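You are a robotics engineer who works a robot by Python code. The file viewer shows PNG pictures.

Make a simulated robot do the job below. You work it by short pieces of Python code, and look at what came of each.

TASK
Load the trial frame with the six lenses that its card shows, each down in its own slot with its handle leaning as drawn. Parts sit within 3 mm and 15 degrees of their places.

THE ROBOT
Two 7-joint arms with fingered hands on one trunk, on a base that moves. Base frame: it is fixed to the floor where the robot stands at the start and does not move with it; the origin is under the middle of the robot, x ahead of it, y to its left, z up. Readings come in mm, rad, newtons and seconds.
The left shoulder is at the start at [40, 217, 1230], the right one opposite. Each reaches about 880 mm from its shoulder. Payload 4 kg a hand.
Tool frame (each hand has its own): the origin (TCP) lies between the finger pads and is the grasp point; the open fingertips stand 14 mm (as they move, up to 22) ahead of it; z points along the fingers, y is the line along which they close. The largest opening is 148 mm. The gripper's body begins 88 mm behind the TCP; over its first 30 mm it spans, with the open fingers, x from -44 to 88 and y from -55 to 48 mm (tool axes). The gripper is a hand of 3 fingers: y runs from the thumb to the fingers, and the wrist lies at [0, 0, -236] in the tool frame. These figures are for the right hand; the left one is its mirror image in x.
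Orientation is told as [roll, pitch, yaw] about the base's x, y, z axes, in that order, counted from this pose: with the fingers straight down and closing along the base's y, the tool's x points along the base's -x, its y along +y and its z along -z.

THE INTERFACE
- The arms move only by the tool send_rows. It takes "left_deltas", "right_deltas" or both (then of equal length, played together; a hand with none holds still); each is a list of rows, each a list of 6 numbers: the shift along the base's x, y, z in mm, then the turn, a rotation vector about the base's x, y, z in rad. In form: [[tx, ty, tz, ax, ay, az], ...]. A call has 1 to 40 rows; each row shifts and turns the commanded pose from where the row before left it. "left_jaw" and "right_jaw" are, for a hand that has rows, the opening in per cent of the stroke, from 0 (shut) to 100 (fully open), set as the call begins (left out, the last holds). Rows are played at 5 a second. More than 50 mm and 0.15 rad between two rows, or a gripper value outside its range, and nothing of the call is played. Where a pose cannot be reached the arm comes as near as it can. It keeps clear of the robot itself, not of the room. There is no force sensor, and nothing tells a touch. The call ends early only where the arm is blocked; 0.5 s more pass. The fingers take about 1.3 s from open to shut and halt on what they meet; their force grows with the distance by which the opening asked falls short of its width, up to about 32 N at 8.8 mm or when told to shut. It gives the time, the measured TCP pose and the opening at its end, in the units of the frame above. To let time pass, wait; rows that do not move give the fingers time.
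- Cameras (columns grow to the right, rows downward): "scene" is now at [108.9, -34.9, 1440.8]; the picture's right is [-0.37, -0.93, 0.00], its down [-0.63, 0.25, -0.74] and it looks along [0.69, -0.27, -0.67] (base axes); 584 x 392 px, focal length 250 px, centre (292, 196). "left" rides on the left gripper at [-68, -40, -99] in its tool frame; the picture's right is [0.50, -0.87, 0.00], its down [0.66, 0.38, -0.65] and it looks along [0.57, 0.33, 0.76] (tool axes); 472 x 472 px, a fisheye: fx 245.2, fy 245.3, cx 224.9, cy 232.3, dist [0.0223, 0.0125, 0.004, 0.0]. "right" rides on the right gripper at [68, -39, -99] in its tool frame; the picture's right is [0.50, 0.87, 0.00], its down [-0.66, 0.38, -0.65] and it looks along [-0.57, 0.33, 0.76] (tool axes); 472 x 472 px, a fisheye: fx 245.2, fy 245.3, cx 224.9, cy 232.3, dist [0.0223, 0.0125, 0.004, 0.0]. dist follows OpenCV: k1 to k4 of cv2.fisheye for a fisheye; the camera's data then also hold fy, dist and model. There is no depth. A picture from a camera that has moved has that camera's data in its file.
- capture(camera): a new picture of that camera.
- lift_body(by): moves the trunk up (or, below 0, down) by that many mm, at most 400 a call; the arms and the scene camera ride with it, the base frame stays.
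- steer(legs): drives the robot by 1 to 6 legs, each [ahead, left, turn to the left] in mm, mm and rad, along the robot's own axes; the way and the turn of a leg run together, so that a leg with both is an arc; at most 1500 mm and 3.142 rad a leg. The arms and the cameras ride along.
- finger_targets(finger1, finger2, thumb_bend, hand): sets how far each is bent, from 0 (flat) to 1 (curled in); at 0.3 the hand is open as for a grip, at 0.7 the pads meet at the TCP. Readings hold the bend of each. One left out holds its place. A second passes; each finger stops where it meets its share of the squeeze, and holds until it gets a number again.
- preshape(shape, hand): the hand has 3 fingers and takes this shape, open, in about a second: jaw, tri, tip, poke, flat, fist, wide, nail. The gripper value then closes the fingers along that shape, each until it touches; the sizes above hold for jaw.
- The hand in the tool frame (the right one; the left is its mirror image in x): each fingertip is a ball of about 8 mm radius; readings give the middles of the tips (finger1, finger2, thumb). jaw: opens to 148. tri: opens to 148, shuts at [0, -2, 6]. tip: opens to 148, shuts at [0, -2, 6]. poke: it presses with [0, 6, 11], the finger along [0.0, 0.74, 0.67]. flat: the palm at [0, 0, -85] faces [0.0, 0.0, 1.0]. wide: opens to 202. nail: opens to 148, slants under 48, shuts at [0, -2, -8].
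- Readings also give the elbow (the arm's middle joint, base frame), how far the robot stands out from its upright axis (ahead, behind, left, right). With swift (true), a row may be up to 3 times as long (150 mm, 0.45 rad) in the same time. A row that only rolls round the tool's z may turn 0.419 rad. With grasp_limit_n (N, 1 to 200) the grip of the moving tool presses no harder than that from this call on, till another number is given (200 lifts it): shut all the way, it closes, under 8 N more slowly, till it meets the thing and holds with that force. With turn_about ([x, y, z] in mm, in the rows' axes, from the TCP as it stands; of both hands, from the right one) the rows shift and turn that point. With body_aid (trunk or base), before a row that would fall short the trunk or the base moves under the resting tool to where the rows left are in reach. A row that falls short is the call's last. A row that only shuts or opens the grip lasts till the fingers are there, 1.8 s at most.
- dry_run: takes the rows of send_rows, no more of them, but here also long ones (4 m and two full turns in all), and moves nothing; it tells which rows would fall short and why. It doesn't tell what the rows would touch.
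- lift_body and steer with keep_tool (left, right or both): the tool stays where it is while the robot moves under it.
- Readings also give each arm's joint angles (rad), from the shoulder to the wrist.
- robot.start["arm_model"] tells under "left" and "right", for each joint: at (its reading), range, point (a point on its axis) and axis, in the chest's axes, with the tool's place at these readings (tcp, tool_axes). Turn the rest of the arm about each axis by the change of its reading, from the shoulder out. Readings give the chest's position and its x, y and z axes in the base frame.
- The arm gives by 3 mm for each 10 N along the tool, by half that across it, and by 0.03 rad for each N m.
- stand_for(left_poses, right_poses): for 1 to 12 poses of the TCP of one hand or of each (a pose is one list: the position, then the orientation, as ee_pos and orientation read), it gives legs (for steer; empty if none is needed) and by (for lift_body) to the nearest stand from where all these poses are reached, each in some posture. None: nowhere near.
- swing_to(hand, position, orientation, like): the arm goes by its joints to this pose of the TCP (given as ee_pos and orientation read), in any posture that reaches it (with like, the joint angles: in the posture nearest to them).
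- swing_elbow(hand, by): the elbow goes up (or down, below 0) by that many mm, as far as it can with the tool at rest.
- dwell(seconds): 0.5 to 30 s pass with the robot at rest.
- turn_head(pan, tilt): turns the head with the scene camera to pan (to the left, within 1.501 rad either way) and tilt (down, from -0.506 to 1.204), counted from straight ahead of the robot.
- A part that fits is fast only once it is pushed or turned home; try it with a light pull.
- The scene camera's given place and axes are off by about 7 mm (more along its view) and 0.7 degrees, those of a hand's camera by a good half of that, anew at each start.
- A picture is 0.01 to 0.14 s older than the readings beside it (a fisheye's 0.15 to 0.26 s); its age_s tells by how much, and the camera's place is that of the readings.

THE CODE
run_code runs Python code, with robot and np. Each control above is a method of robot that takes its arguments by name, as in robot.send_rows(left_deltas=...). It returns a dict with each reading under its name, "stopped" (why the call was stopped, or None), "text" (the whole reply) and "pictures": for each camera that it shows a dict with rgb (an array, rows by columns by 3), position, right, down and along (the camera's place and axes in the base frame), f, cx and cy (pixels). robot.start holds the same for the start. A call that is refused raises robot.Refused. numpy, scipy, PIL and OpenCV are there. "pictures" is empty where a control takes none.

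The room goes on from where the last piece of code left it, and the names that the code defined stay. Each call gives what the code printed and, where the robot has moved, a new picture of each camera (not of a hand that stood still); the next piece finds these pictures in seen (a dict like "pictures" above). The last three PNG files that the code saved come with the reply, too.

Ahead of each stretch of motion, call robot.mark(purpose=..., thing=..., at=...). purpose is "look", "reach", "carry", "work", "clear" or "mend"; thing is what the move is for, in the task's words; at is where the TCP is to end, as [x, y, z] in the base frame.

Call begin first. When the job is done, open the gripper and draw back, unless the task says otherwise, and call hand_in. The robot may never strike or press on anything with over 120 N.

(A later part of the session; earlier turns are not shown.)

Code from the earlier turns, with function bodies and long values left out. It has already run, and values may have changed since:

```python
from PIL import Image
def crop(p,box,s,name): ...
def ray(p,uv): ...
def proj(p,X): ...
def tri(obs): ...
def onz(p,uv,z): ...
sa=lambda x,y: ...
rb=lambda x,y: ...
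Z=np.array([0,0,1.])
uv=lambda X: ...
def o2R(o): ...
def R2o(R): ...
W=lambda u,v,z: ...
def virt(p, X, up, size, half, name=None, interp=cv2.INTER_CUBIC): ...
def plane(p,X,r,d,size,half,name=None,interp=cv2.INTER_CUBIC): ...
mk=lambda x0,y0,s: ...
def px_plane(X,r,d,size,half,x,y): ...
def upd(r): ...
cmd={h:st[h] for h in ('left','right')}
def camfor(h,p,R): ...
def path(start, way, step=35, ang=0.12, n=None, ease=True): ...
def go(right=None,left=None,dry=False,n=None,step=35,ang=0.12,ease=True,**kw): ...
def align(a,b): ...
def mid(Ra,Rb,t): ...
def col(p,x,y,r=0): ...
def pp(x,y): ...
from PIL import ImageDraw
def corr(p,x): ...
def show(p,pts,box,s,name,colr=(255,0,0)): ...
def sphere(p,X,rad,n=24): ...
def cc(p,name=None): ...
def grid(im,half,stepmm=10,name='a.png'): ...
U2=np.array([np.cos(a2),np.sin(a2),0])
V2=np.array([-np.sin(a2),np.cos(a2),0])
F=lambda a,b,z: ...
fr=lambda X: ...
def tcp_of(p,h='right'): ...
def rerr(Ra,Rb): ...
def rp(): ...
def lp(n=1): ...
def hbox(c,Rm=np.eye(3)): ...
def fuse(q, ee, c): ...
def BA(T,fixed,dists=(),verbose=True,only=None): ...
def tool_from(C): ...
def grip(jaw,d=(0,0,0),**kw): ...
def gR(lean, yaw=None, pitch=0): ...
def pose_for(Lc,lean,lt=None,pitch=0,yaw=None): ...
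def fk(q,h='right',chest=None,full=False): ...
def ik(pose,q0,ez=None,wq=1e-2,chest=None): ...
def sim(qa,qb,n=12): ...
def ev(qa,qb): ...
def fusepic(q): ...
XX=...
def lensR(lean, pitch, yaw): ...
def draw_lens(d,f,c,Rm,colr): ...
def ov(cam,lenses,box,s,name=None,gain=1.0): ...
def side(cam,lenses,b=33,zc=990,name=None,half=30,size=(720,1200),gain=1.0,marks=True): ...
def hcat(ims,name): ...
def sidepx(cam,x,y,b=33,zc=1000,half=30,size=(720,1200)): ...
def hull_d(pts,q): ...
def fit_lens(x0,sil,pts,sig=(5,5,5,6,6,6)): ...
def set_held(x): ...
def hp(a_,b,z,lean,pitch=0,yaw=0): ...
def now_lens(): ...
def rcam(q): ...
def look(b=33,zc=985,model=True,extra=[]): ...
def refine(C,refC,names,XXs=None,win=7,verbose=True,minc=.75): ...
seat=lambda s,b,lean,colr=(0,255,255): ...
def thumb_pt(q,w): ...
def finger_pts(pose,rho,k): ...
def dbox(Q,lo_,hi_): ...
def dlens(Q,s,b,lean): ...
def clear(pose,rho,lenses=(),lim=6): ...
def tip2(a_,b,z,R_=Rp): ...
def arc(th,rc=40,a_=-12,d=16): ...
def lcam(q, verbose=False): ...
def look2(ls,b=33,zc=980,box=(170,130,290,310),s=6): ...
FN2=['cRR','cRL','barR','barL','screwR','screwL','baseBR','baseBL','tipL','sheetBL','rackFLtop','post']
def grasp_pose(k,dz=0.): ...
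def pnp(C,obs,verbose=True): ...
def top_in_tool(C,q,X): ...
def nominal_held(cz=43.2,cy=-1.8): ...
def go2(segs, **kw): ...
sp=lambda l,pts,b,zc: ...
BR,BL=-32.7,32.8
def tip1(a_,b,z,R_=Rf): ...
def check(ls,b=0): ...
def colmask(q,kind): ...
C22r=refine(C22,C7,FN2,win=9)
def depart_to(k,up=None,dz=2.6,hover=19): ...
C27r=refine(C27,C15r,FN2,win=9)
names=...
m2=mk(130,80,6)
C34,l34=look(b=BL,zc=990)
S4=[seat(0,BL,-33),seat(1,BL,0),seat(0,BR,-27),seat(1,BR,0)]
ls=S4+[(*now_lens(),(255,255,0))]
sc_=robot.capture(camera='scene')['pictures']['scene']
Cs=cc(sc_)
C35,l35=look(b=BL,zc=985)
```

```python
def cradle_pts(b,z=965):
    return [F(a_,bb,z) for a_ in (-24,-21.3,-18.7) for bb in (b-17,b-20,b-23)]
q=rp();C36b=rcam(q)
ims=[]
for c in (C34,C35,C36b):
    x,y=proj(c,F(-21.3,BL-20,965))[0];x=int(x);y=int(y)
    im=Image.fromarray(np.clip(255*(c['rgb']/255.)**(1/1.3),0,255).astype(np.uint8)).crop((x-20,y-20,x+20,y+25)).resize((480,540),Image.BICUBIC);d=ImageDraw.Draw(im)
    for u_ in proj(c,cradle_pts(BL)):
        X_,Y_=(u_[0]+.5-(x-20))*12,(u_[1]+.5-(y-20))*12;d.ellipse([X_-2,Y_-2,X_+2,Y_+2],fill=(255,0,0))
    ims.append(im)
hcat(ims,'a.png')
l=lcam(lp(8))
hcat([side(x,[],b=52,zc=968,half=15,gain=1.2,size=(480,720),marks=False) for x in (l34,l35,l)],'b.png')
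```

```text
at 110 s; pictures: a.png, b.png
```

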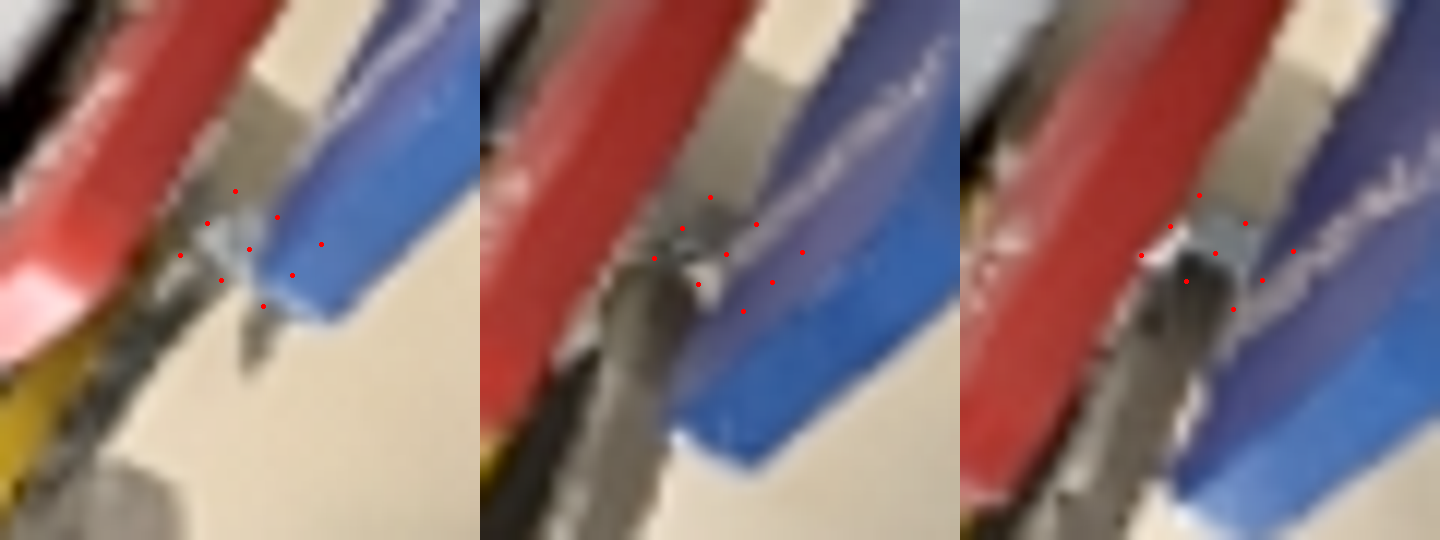

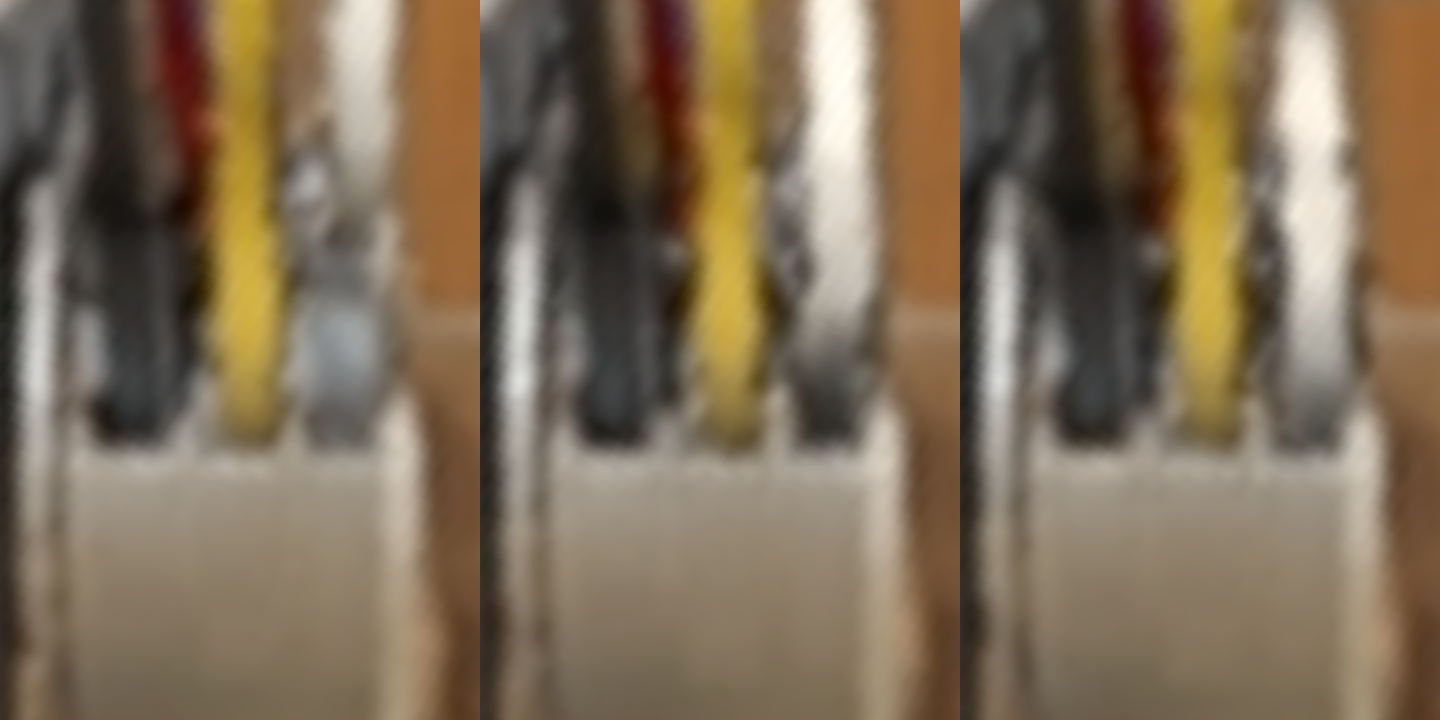

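```python
r=go(right=[hp(-20.8,BL+0.5,962.2,31)],step=2.5);print(r['right_fingertips'])
C37,l37=look(b=BL,zc=985)
```

```text
right n 4 at [ 606.1 -123.5 1001.5] err [-0.1  0.2 -0. ] rot err deg [0.05 0.   0.15] gap 4.0
[[4.9, 4.1, 4.7], [-4.9, 4.2, 4.8], [0.2, -9.7, 6.0]]
at 111 s; pictures: scene, right, a.png, b.png
```

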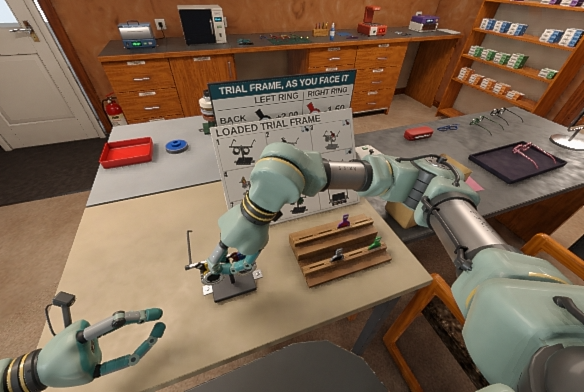

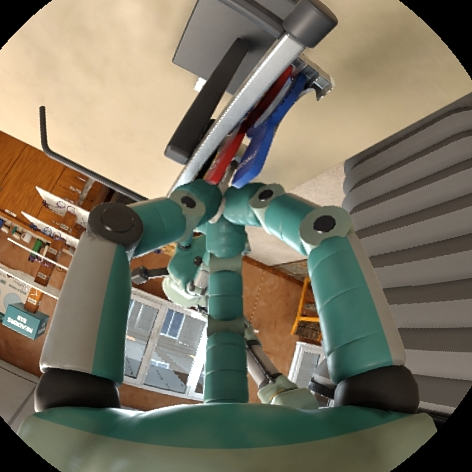

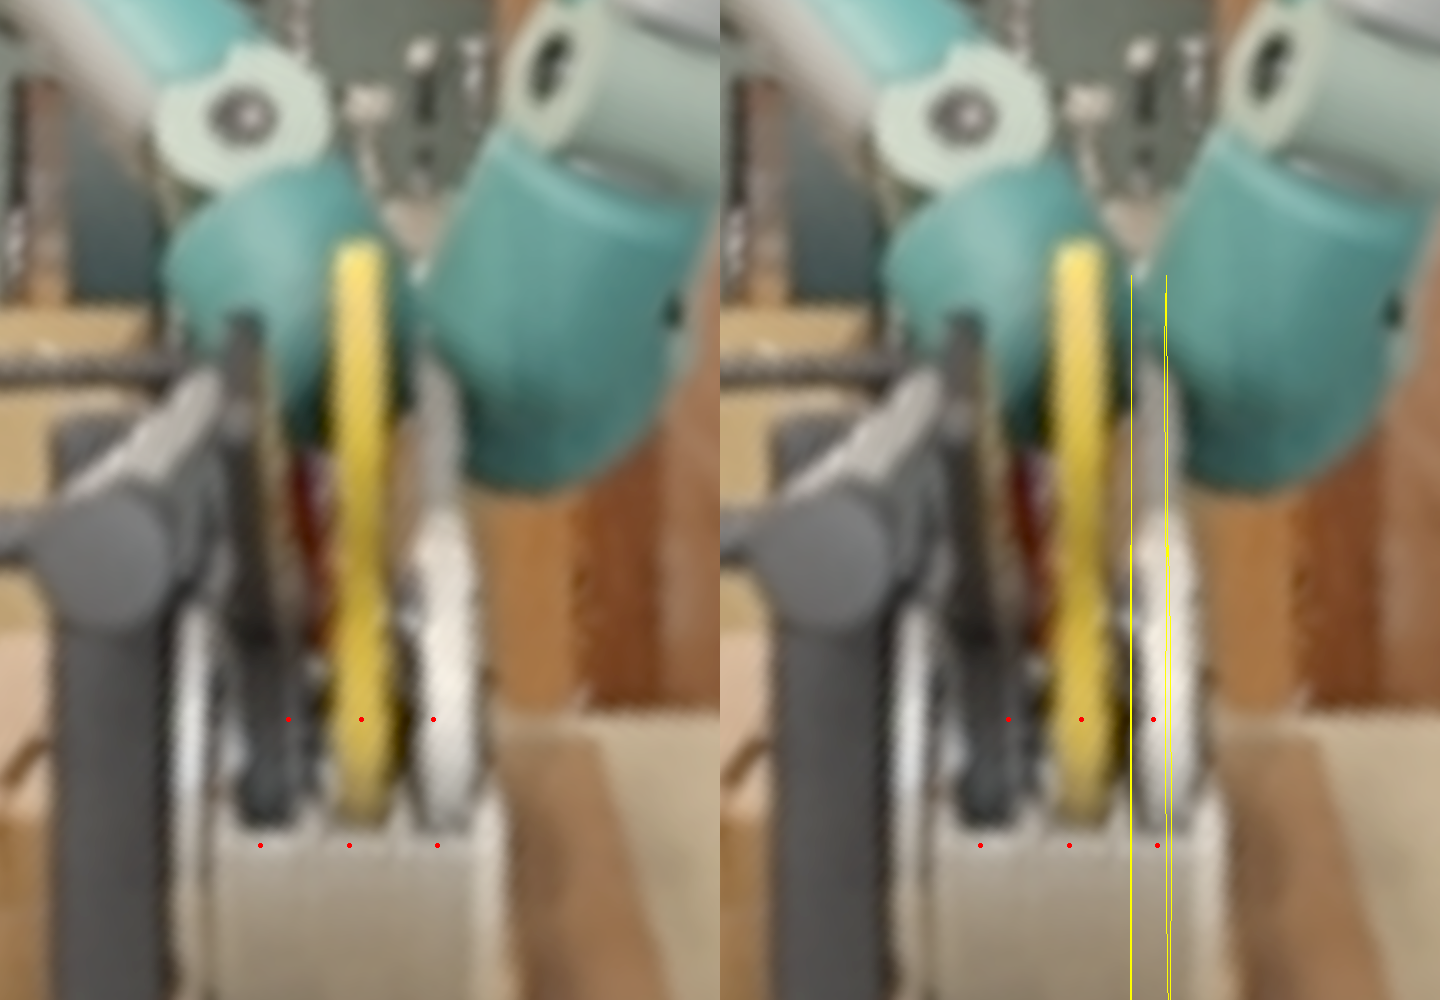

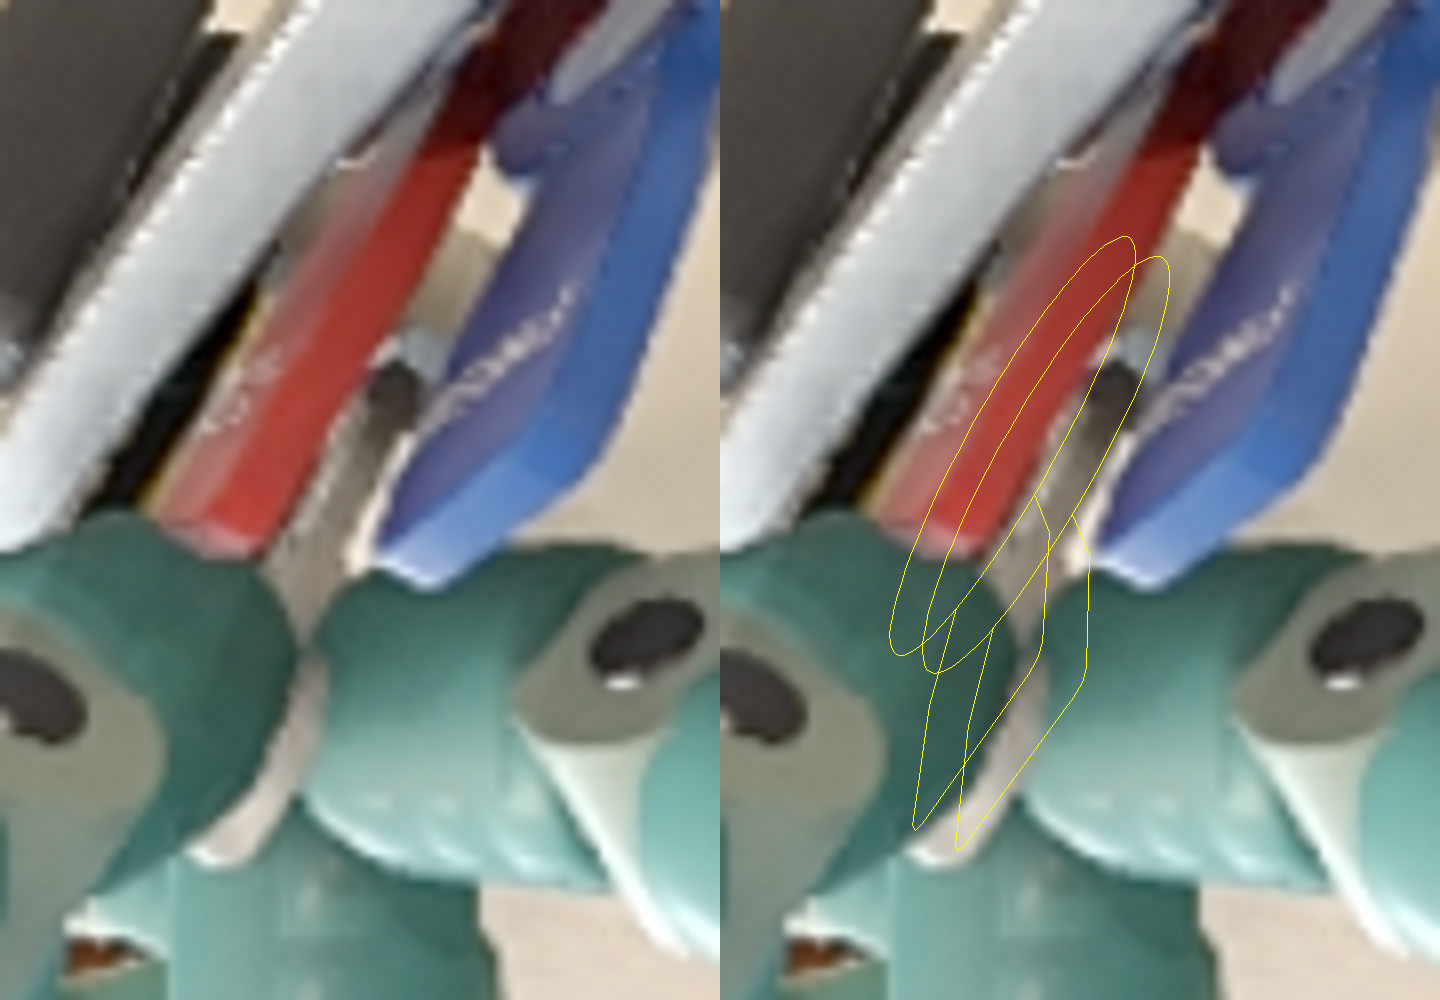

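```python
r=go(right=[hp(-21.0,BL+0.5,960.2,30.7)],n=2);print(r['right_fingertips'])
C38=rcam(rp());l38=lcam(lp(8))
hcat([side(x,[],b=BL,zc=985,half=20,gain=1.2,size=(600,900),marks=False) for x in (l37,l38)],'a.png')
hcat([ov(c,[],(185,115,275,240),8,gain=1.5) for c in (C37,C38)],'b.png')
```

```text
right n 2 at [ 606.7 -123.8 1000.8] err [ 0.6 -0.3  1.2] rot err deg [-0.05  0.3   0.09] gap 3.9
[[4.9, 4.1, 4.7], [-5.4, 3.8, 4.3], [0.2, -9.7, 6.0]]
at 111 s; pictures: scene, a.png, b.png
```

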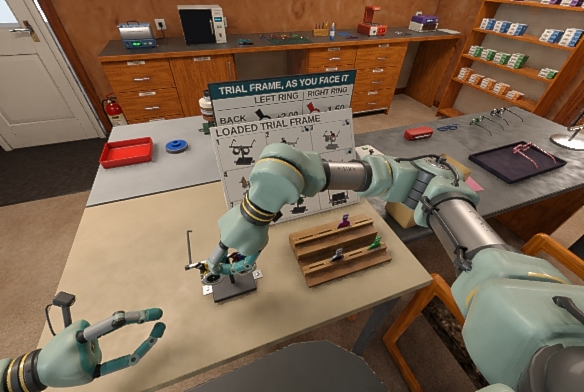

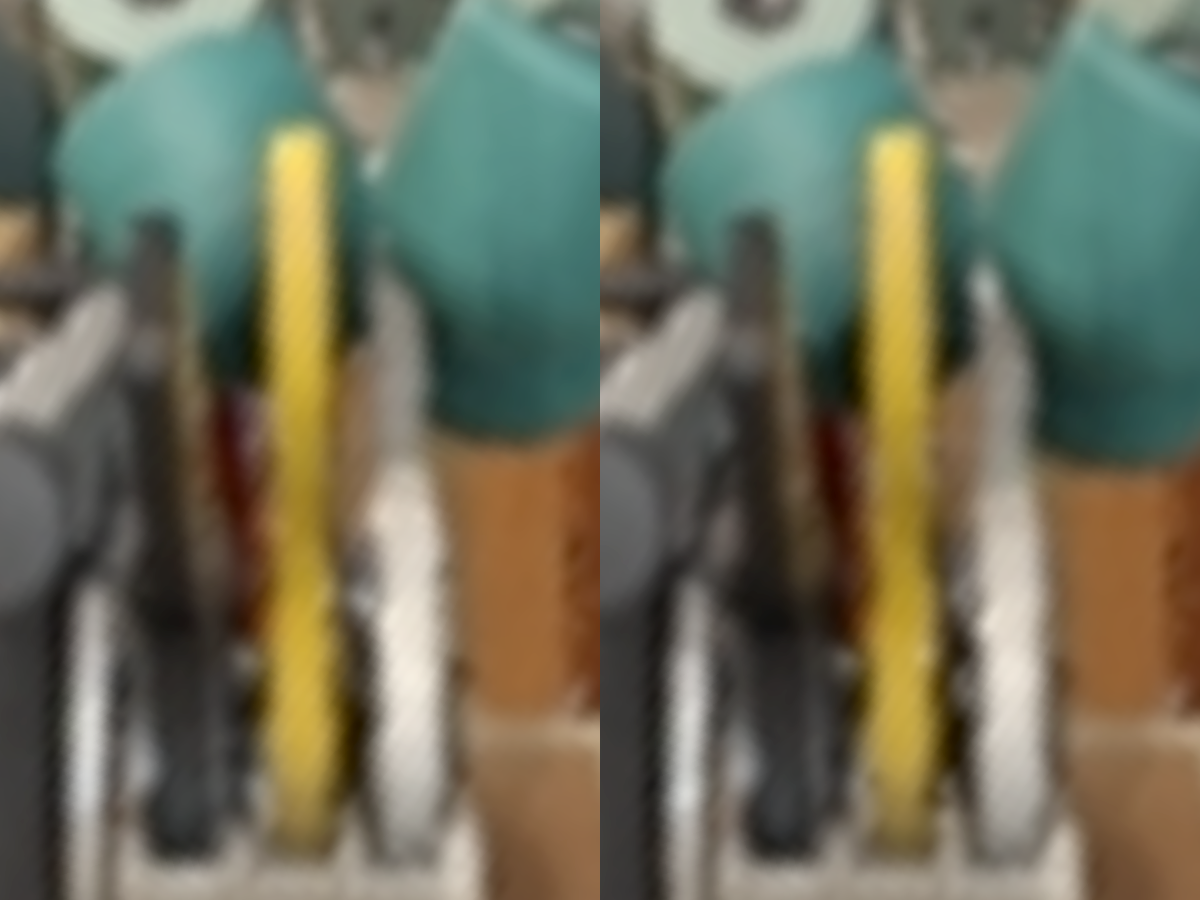

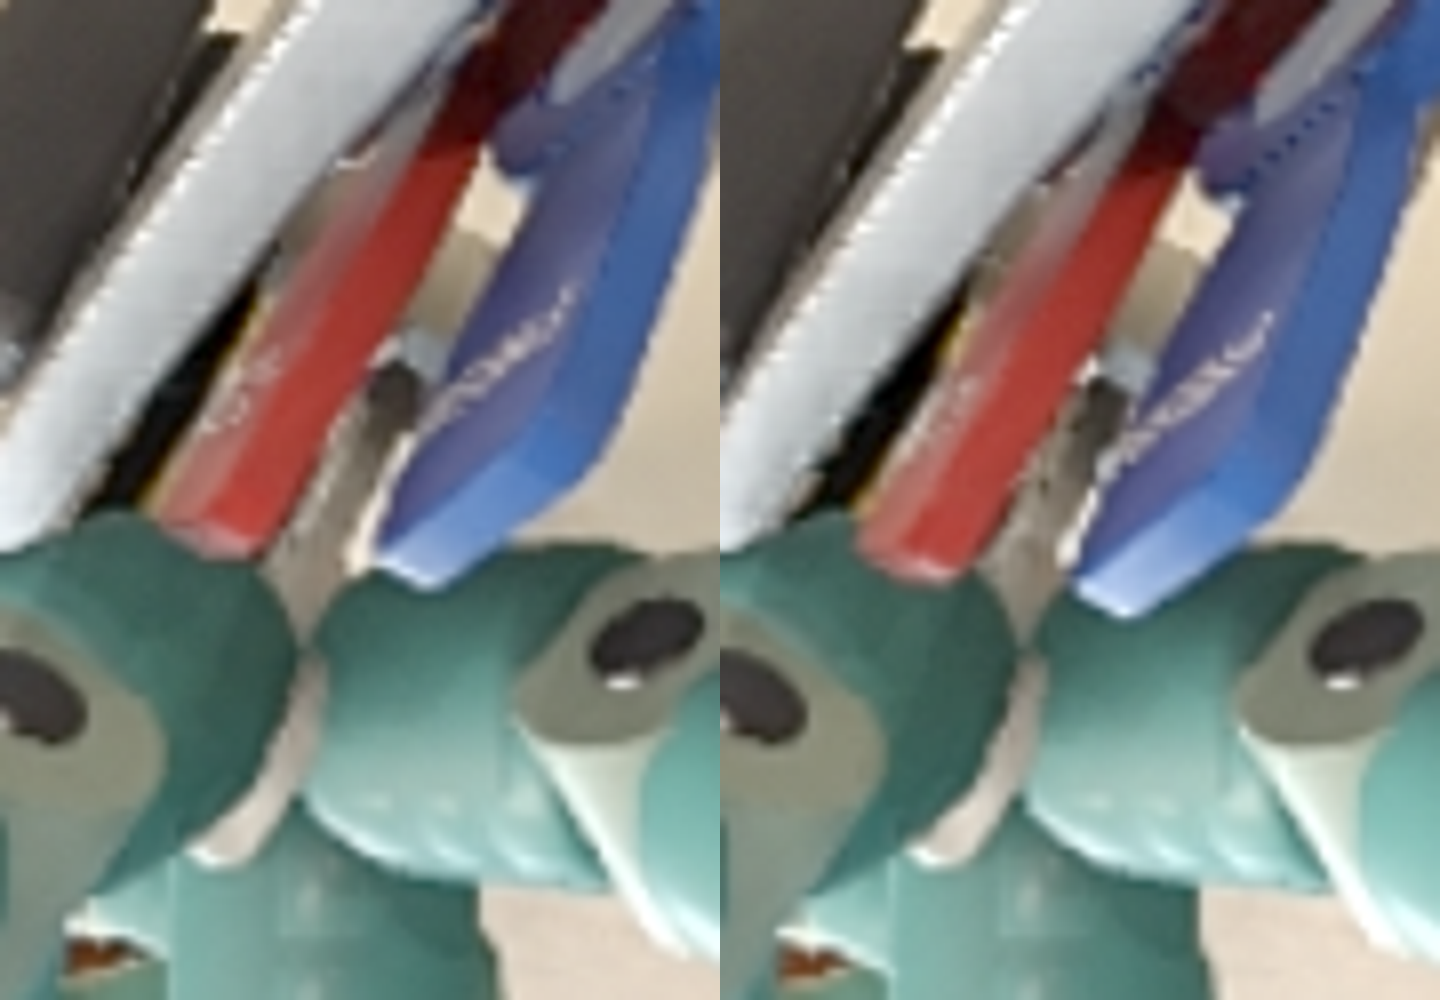

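```python
r=go(right=[hp(-21.3,BL+0.5,960.4,28.7)],n=2)
robot.mark(purpose='clear',thing='white lens',at=[float(x) for x in cmd['right'][0]+Z*2.5])
r=grip(9,tuple(Z*2.5-U2*0.5))
C39,l39=look(b=BL,zc=985,model=False,extra=[seat(2,BL,29)])
```

```text
right n 2 at [ 606.7 -123.  1001.1] err [ 0.9 -0.9  0.5] rot err deg [-0.17  0.11  0.12] gap 3.9
gap 11.0 [[8.5, 6.2, 5.6], [-9.2, 6.5, 5.6], [0.3, -14.2, 5.5]] [0.69, 0.69, 0.67] [ 604.7 -121.1 1003.3] None
at 113 s; pictures: scene, right, a.png, b.png
```

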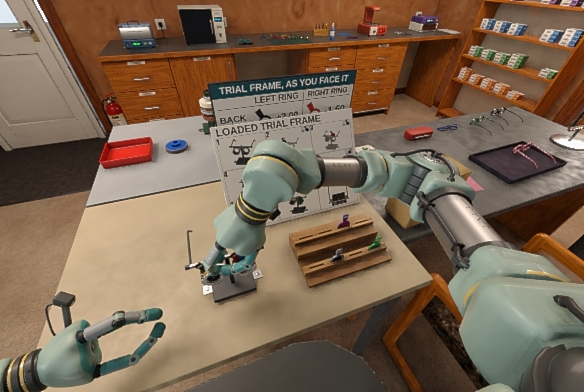

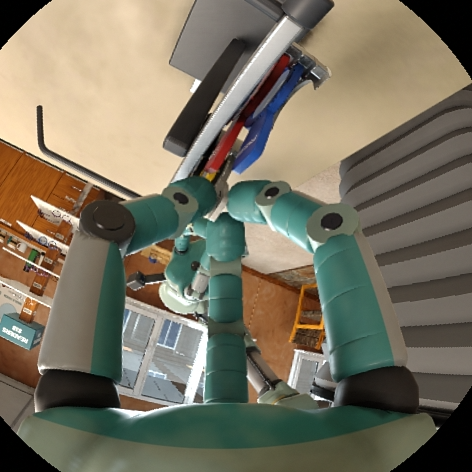

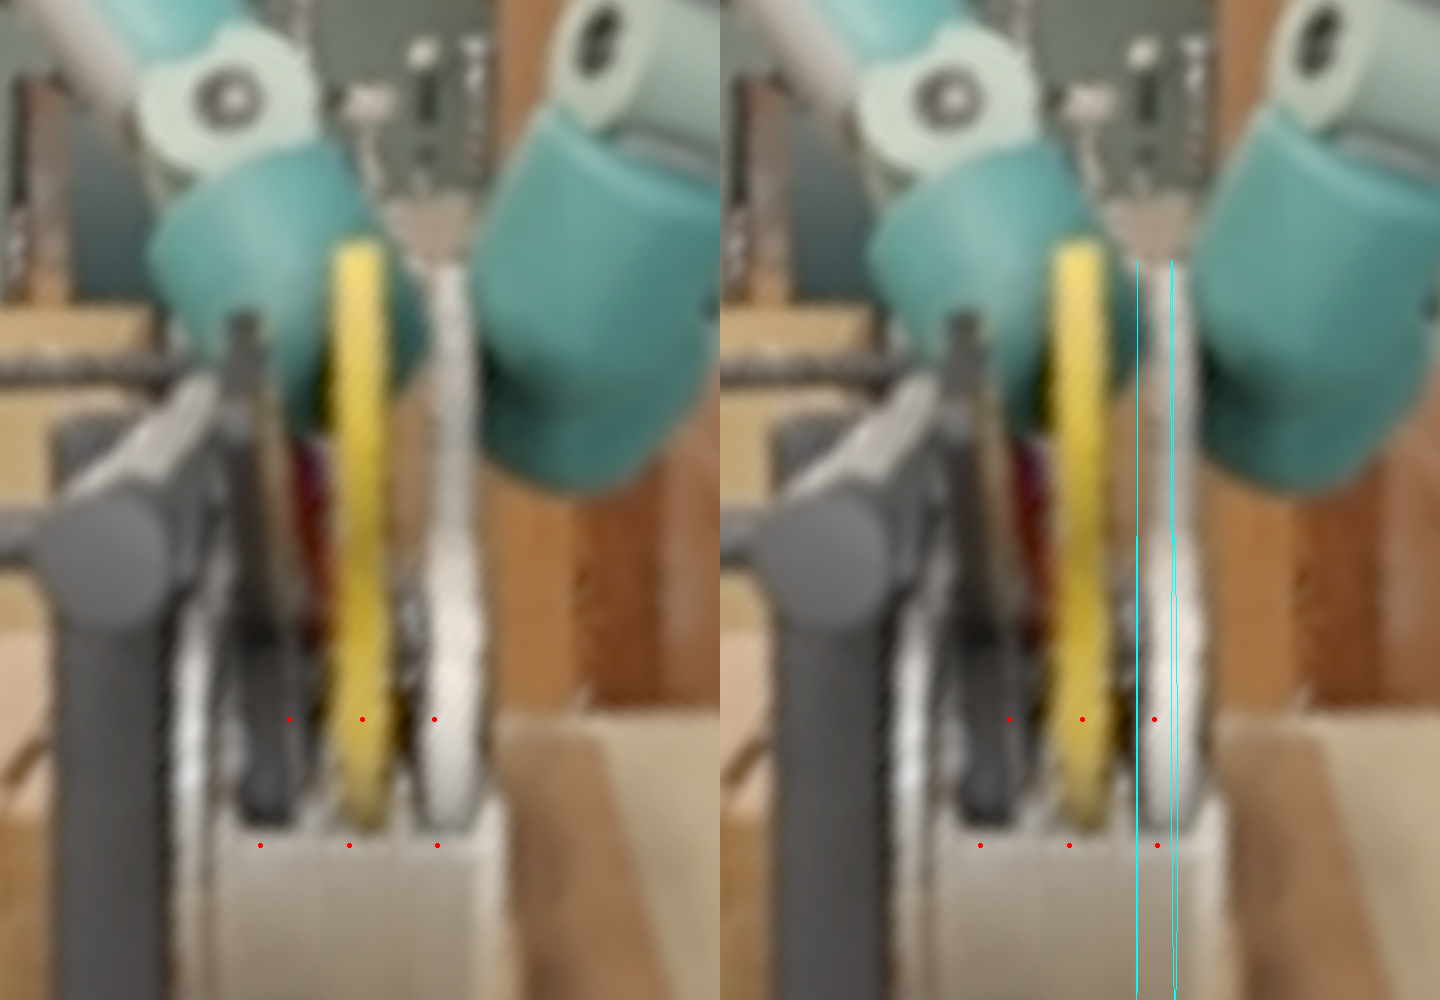

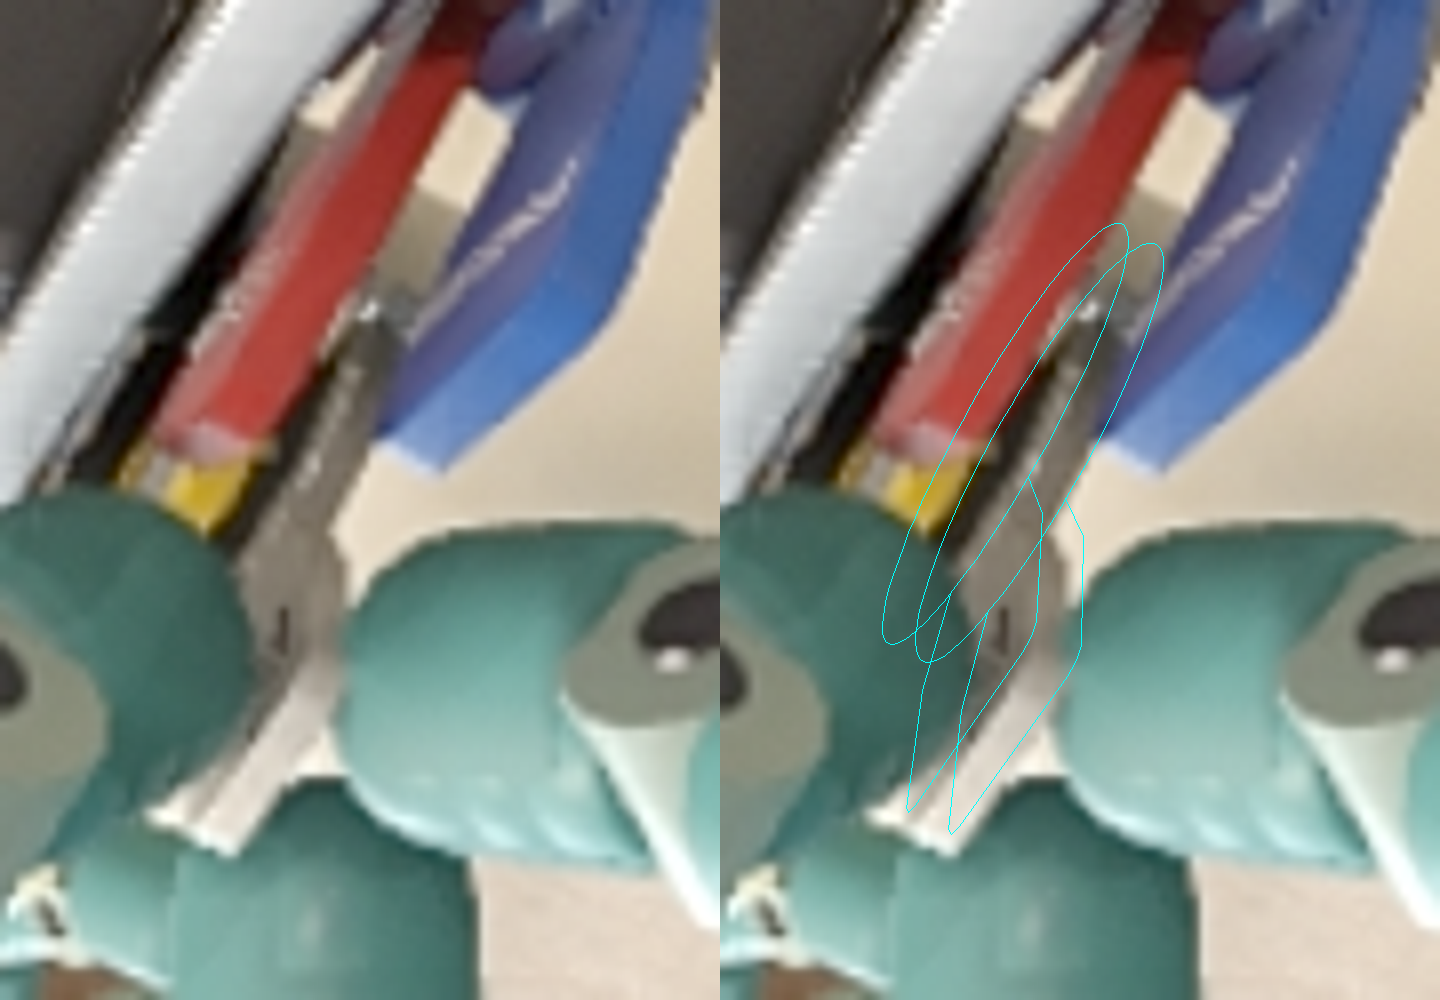

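```python
robot.mark(purpose='clear',thing='white lens',at=[float(x) for x in cmd['right'][0]+Z*13+U2*1])
p0,R0_=cmd['right']
r=go2([([(p0+Z*13+U2*1.0,R0_)],6.6,False)])
g=grasp_pose('green',2.6);p1=cmd['right'][0]+Z*18
way=[(p1,R0_),(F(-22,-105,1040),mid(R0_,gR(0),.7)),(g[0]+Z*52+V2*22,gR(0)),(g[0]+Z*19+V2*1.5,gR(0))]
rows=path(cmd['right'],way[:1],step=9,ease=False)+path(way[0],way[1:],step=36)
t=robot.dry_run(right_deltas=rows)['text'];print(t)
if t.startswith('every row'):
    robot.mark(purpose='reach',thing='green lens',at=[float(x) for x in g[0]])
    r=go2([(way[:1],9,False),(way[1:],36,True)],right_jaw=19)
    q=rp();C40=rcam(q)
    show(C40,[XX[k] for k in names]+hbox(XX['green']),(130,80,330,300),6,'a.png')
    print({k:((proj(C40,XX[k])[0]+.5-np.array([130,80]))*6).round(0) for k in names})
    l,Cs=check(S4+[seat(2,BL,29)])
```

```text
n 2 at [ -25.2   12.6 1017. ] err [-0.9  1.4  0.9] gap 12.6 [[12.1, 6.8, 6.6], [-12.4, 7.0, 6.2], [-1.0, -15.3, 6.0]] 
every row is in reach
right fingertips at the last pose, as now bent (base frame): [[666.0, -403.0, 949.0], [662.0, -379.0, 949.0], [686.0, -387.0, 949.0]]
n 19 at [ -31.4 -373.9  953. ] err [-0.4 -1.6 -1.6] gap 27.6 [[19.8, 11.2, 5.9], [-19.3, 11.4, 6.1], [0.1, -21.7, 5.5]] 
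{'white': array([-446., 1380.]), 'purple': array([-445.,  898.]), 'grey': array([ 155., 1260.]), 'green': array([537., 664.]), 'psl': array([-214.,  524.]), 'rsl': array([-285.,  861.]), 'gsl': array([620., 311.]), 'ksl': array([393., 674.]), 'ysl': array([-68.,  56.]), 'wsl': array([-321., 1089.]), 'rslL': array([-311., 1029.]), 'kslL': array([283., 868.]), 'osl': array([245., 941.]), 'bsl': array([ 127., 1141.]), 'railBR': array([623., 146.]), 'railFR': array([766., 238.]), 'railBL': array([   6., 1267.]), 'rackFRtop': array([931., 318.]), 'rackFLtop': array([ 226., 1279.]), 'rail2FL': array([-288., 1265.])}
at 119 s; pictures: scene, right, a.png, b.png, c.png
```

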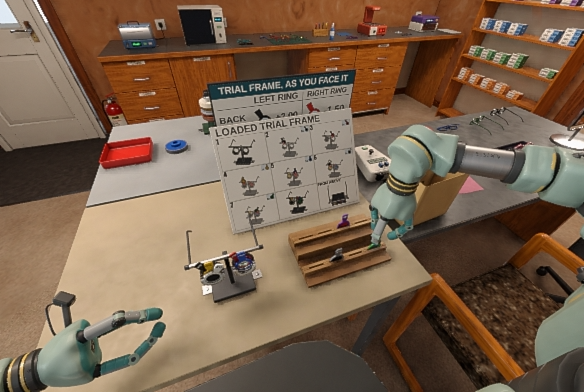

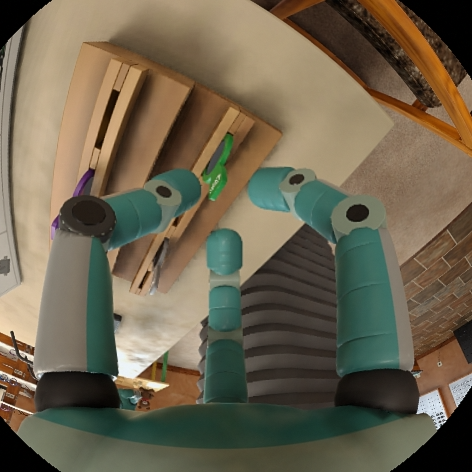

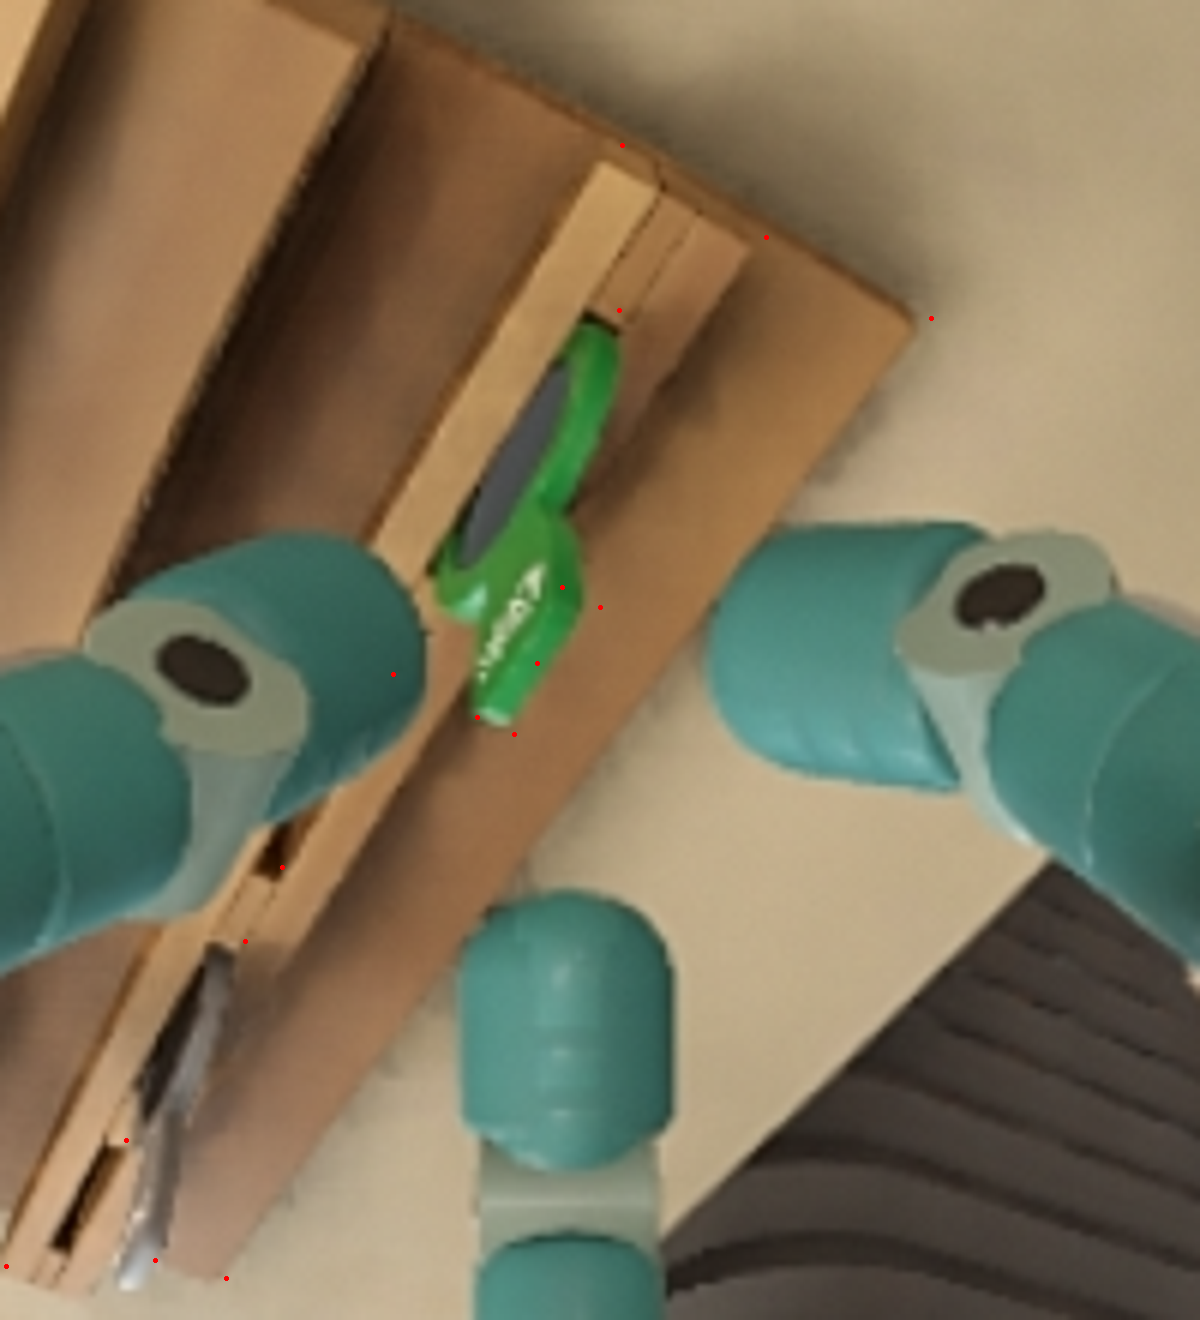

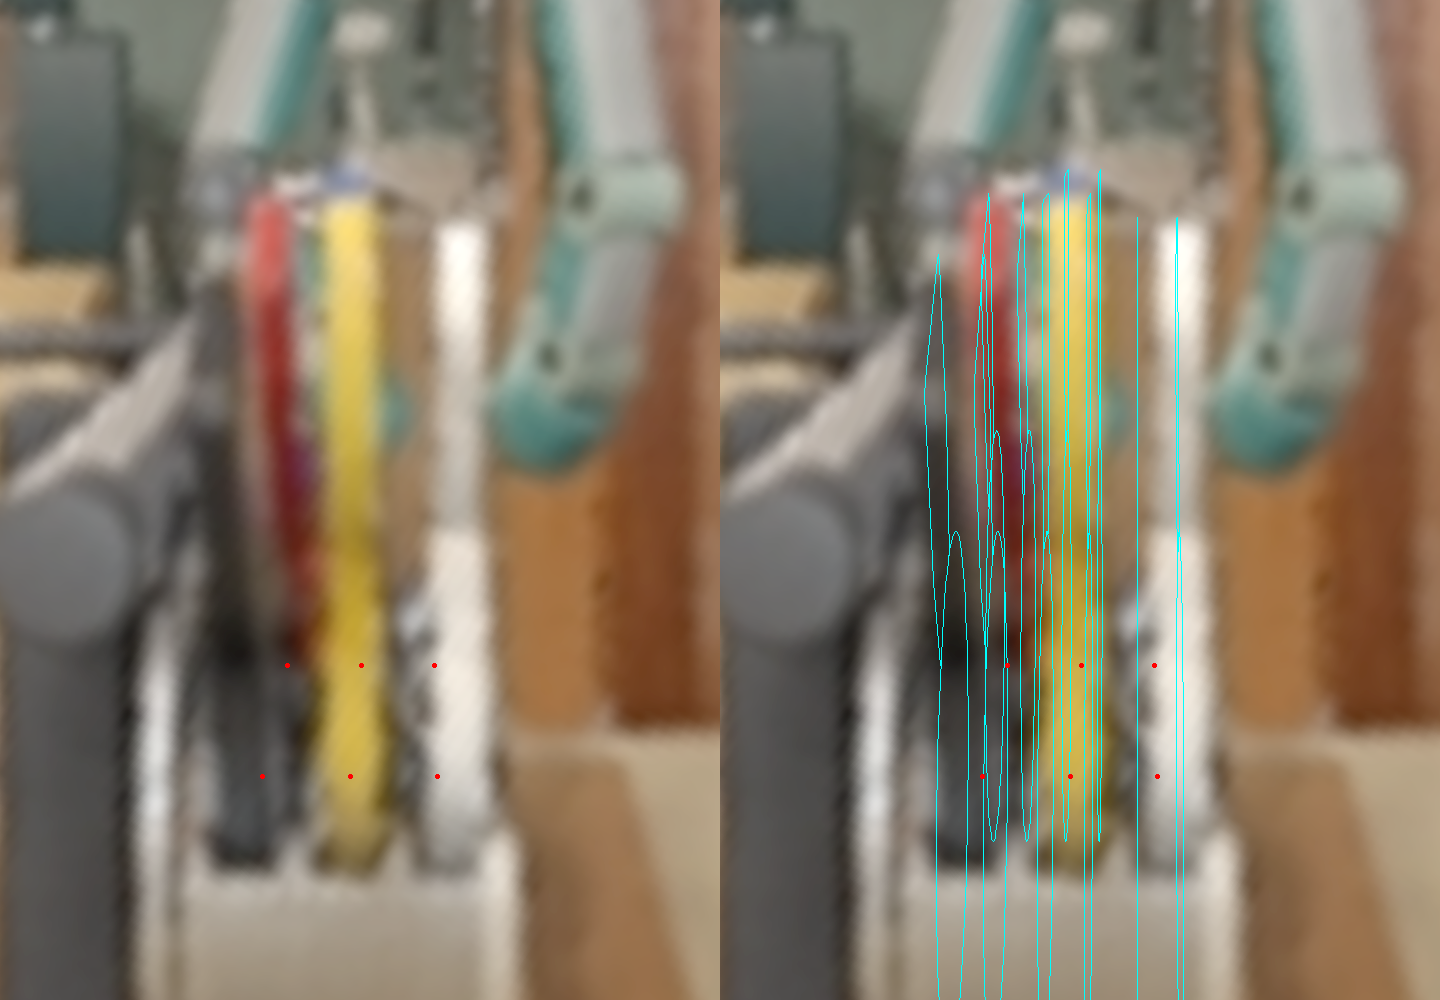

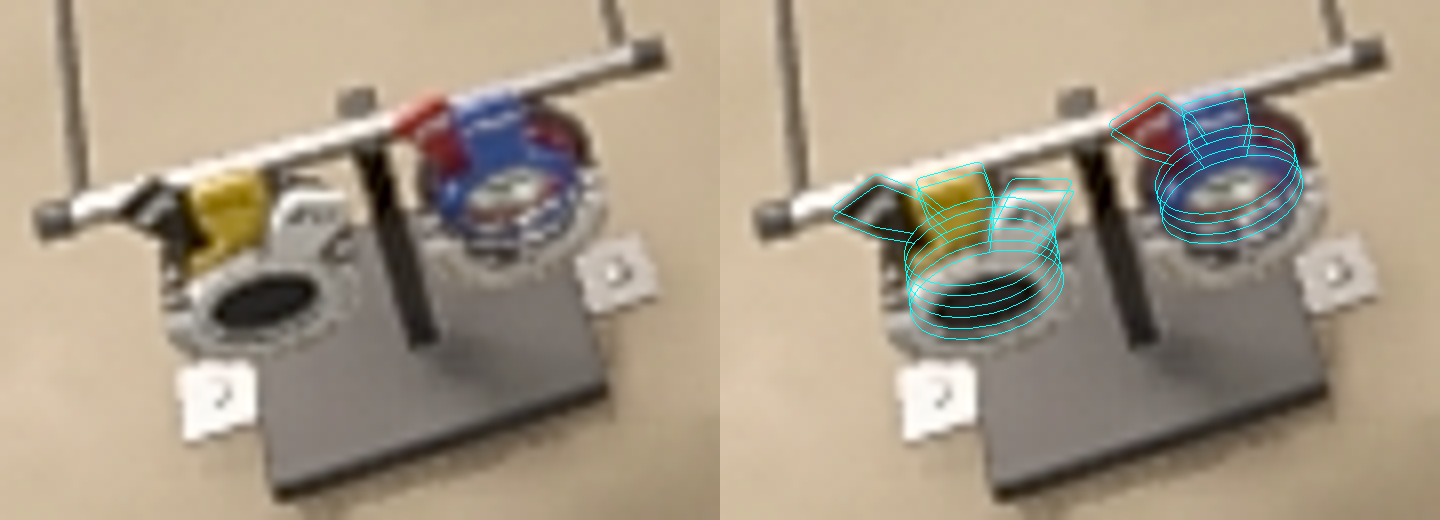

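```python
C40r=pnp(C40,{'gsl':m2(603,319),'railBR':m2(603,160),'railFR':m2(752,249),'rackFRtop':m2(915,322),'kslL':m2(266,874),'osl':m2(224,947),'bsl':m2(114,1145)})
for z in (931,932,933):
    X=XX['green'].copy();X[2]=z
    Y=top_in_tool(C40r,m2(529,657),X)
# the handle's width tells its height
for z in (930,932,934):
    P2=[]
    for px in (m2(567,597),m2(491,718)):
        o,d=ray(C40r,px);P2.append(o+d*(z-o[2])/d[2])
    print(z,np.linalg.norm(P2[0]-P2[1]).round(2),fr((P2[0]+P2[1])/2))
print({k:fr(XX[k]) for k in ('gsl','green','wsl','white','grey','osl','bsl','purple','psl')})
```

```text
true - cmd [-1.4 -3.1 -1.3] {'gsl': 0.3, 'railBR': 0.9, 'railFR': 0.8, 'rackFRtop': 0.7, 'kslL': 0.4, 'osl': 1.2, 'bsl': 0.1}
top [ 591.2 -508.2  931. ] vs [ 592. -507.  931.] in tool [-0.1 -3.8 22.3]
top [ 591.5 -508.8  932. ] vs [ 592. -507.  932.] in tool [ 0.4 -4.1 21.2]
top [ 591.7 -509.3  933. ] vs [ 592. -507.  933.] in tool [ 0.9 -4.4 20.2]
930 15.15 [ -28.9 -374.3  930. ]
932 14.9 [ -28.3 -375.4  932. ]
934 14.64 [ -27.8 -376.5  934. ]
{'gsl': array([ -26.3, -393.9,  884.7]), 'green': array([ -27.9, -373.8,  933. ]), 'wsl': array([  50. , -225.4,  908.5]), 'white': array([  51.8, -206.9,  956.4]), 'grey': array([ -28.3, -262.3,  931.3]), 'osl': array([ -27., -282.,  884.]), 'bsl': array([ -25.6, -225.3,  884. ]), 'purple': array([  50.8, -318.9,  956. ]), 'psl': array([  49. , -337.5,  909.6])}
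at 119 s; pictures: none, as the robot has not moved
```

```python
tgt=(cmd['right'][0]-Z*19.2+U2*0.8-V2*0.6,gR(0))
robot.mark(purpose='reach',thing='green lens',at=[float(x) for x in tgt[0]])
r=go(right=[tgt],step=9)
q=rp();C41=rcam(q)
p_,R_=cmd['right']
show(C41,[XX[k] for k in names]+hbox(p_+R_@np.array([0,-3,3.])),(130,80,330,300),6,'a.png')
print({k:((proj(C41,XX[k])[0]+.5-np.array([130,80]))*6).round(0) for k in ('green','gsl','railBR','railFR')})
```

```text
right n 4 at [ 589.9 -506.   935.3] err [ 0.1  0.  -0.1] rot err deg [0.29 0.11 0.34] gap 27.6
{'green': array([545., 784.]), 'gsl': array([634., 367.]), 'railBR': array([638., 185.]), 'railFR': array([796., 287.])}
at 120 s; pictures: scene, right, a.png
```

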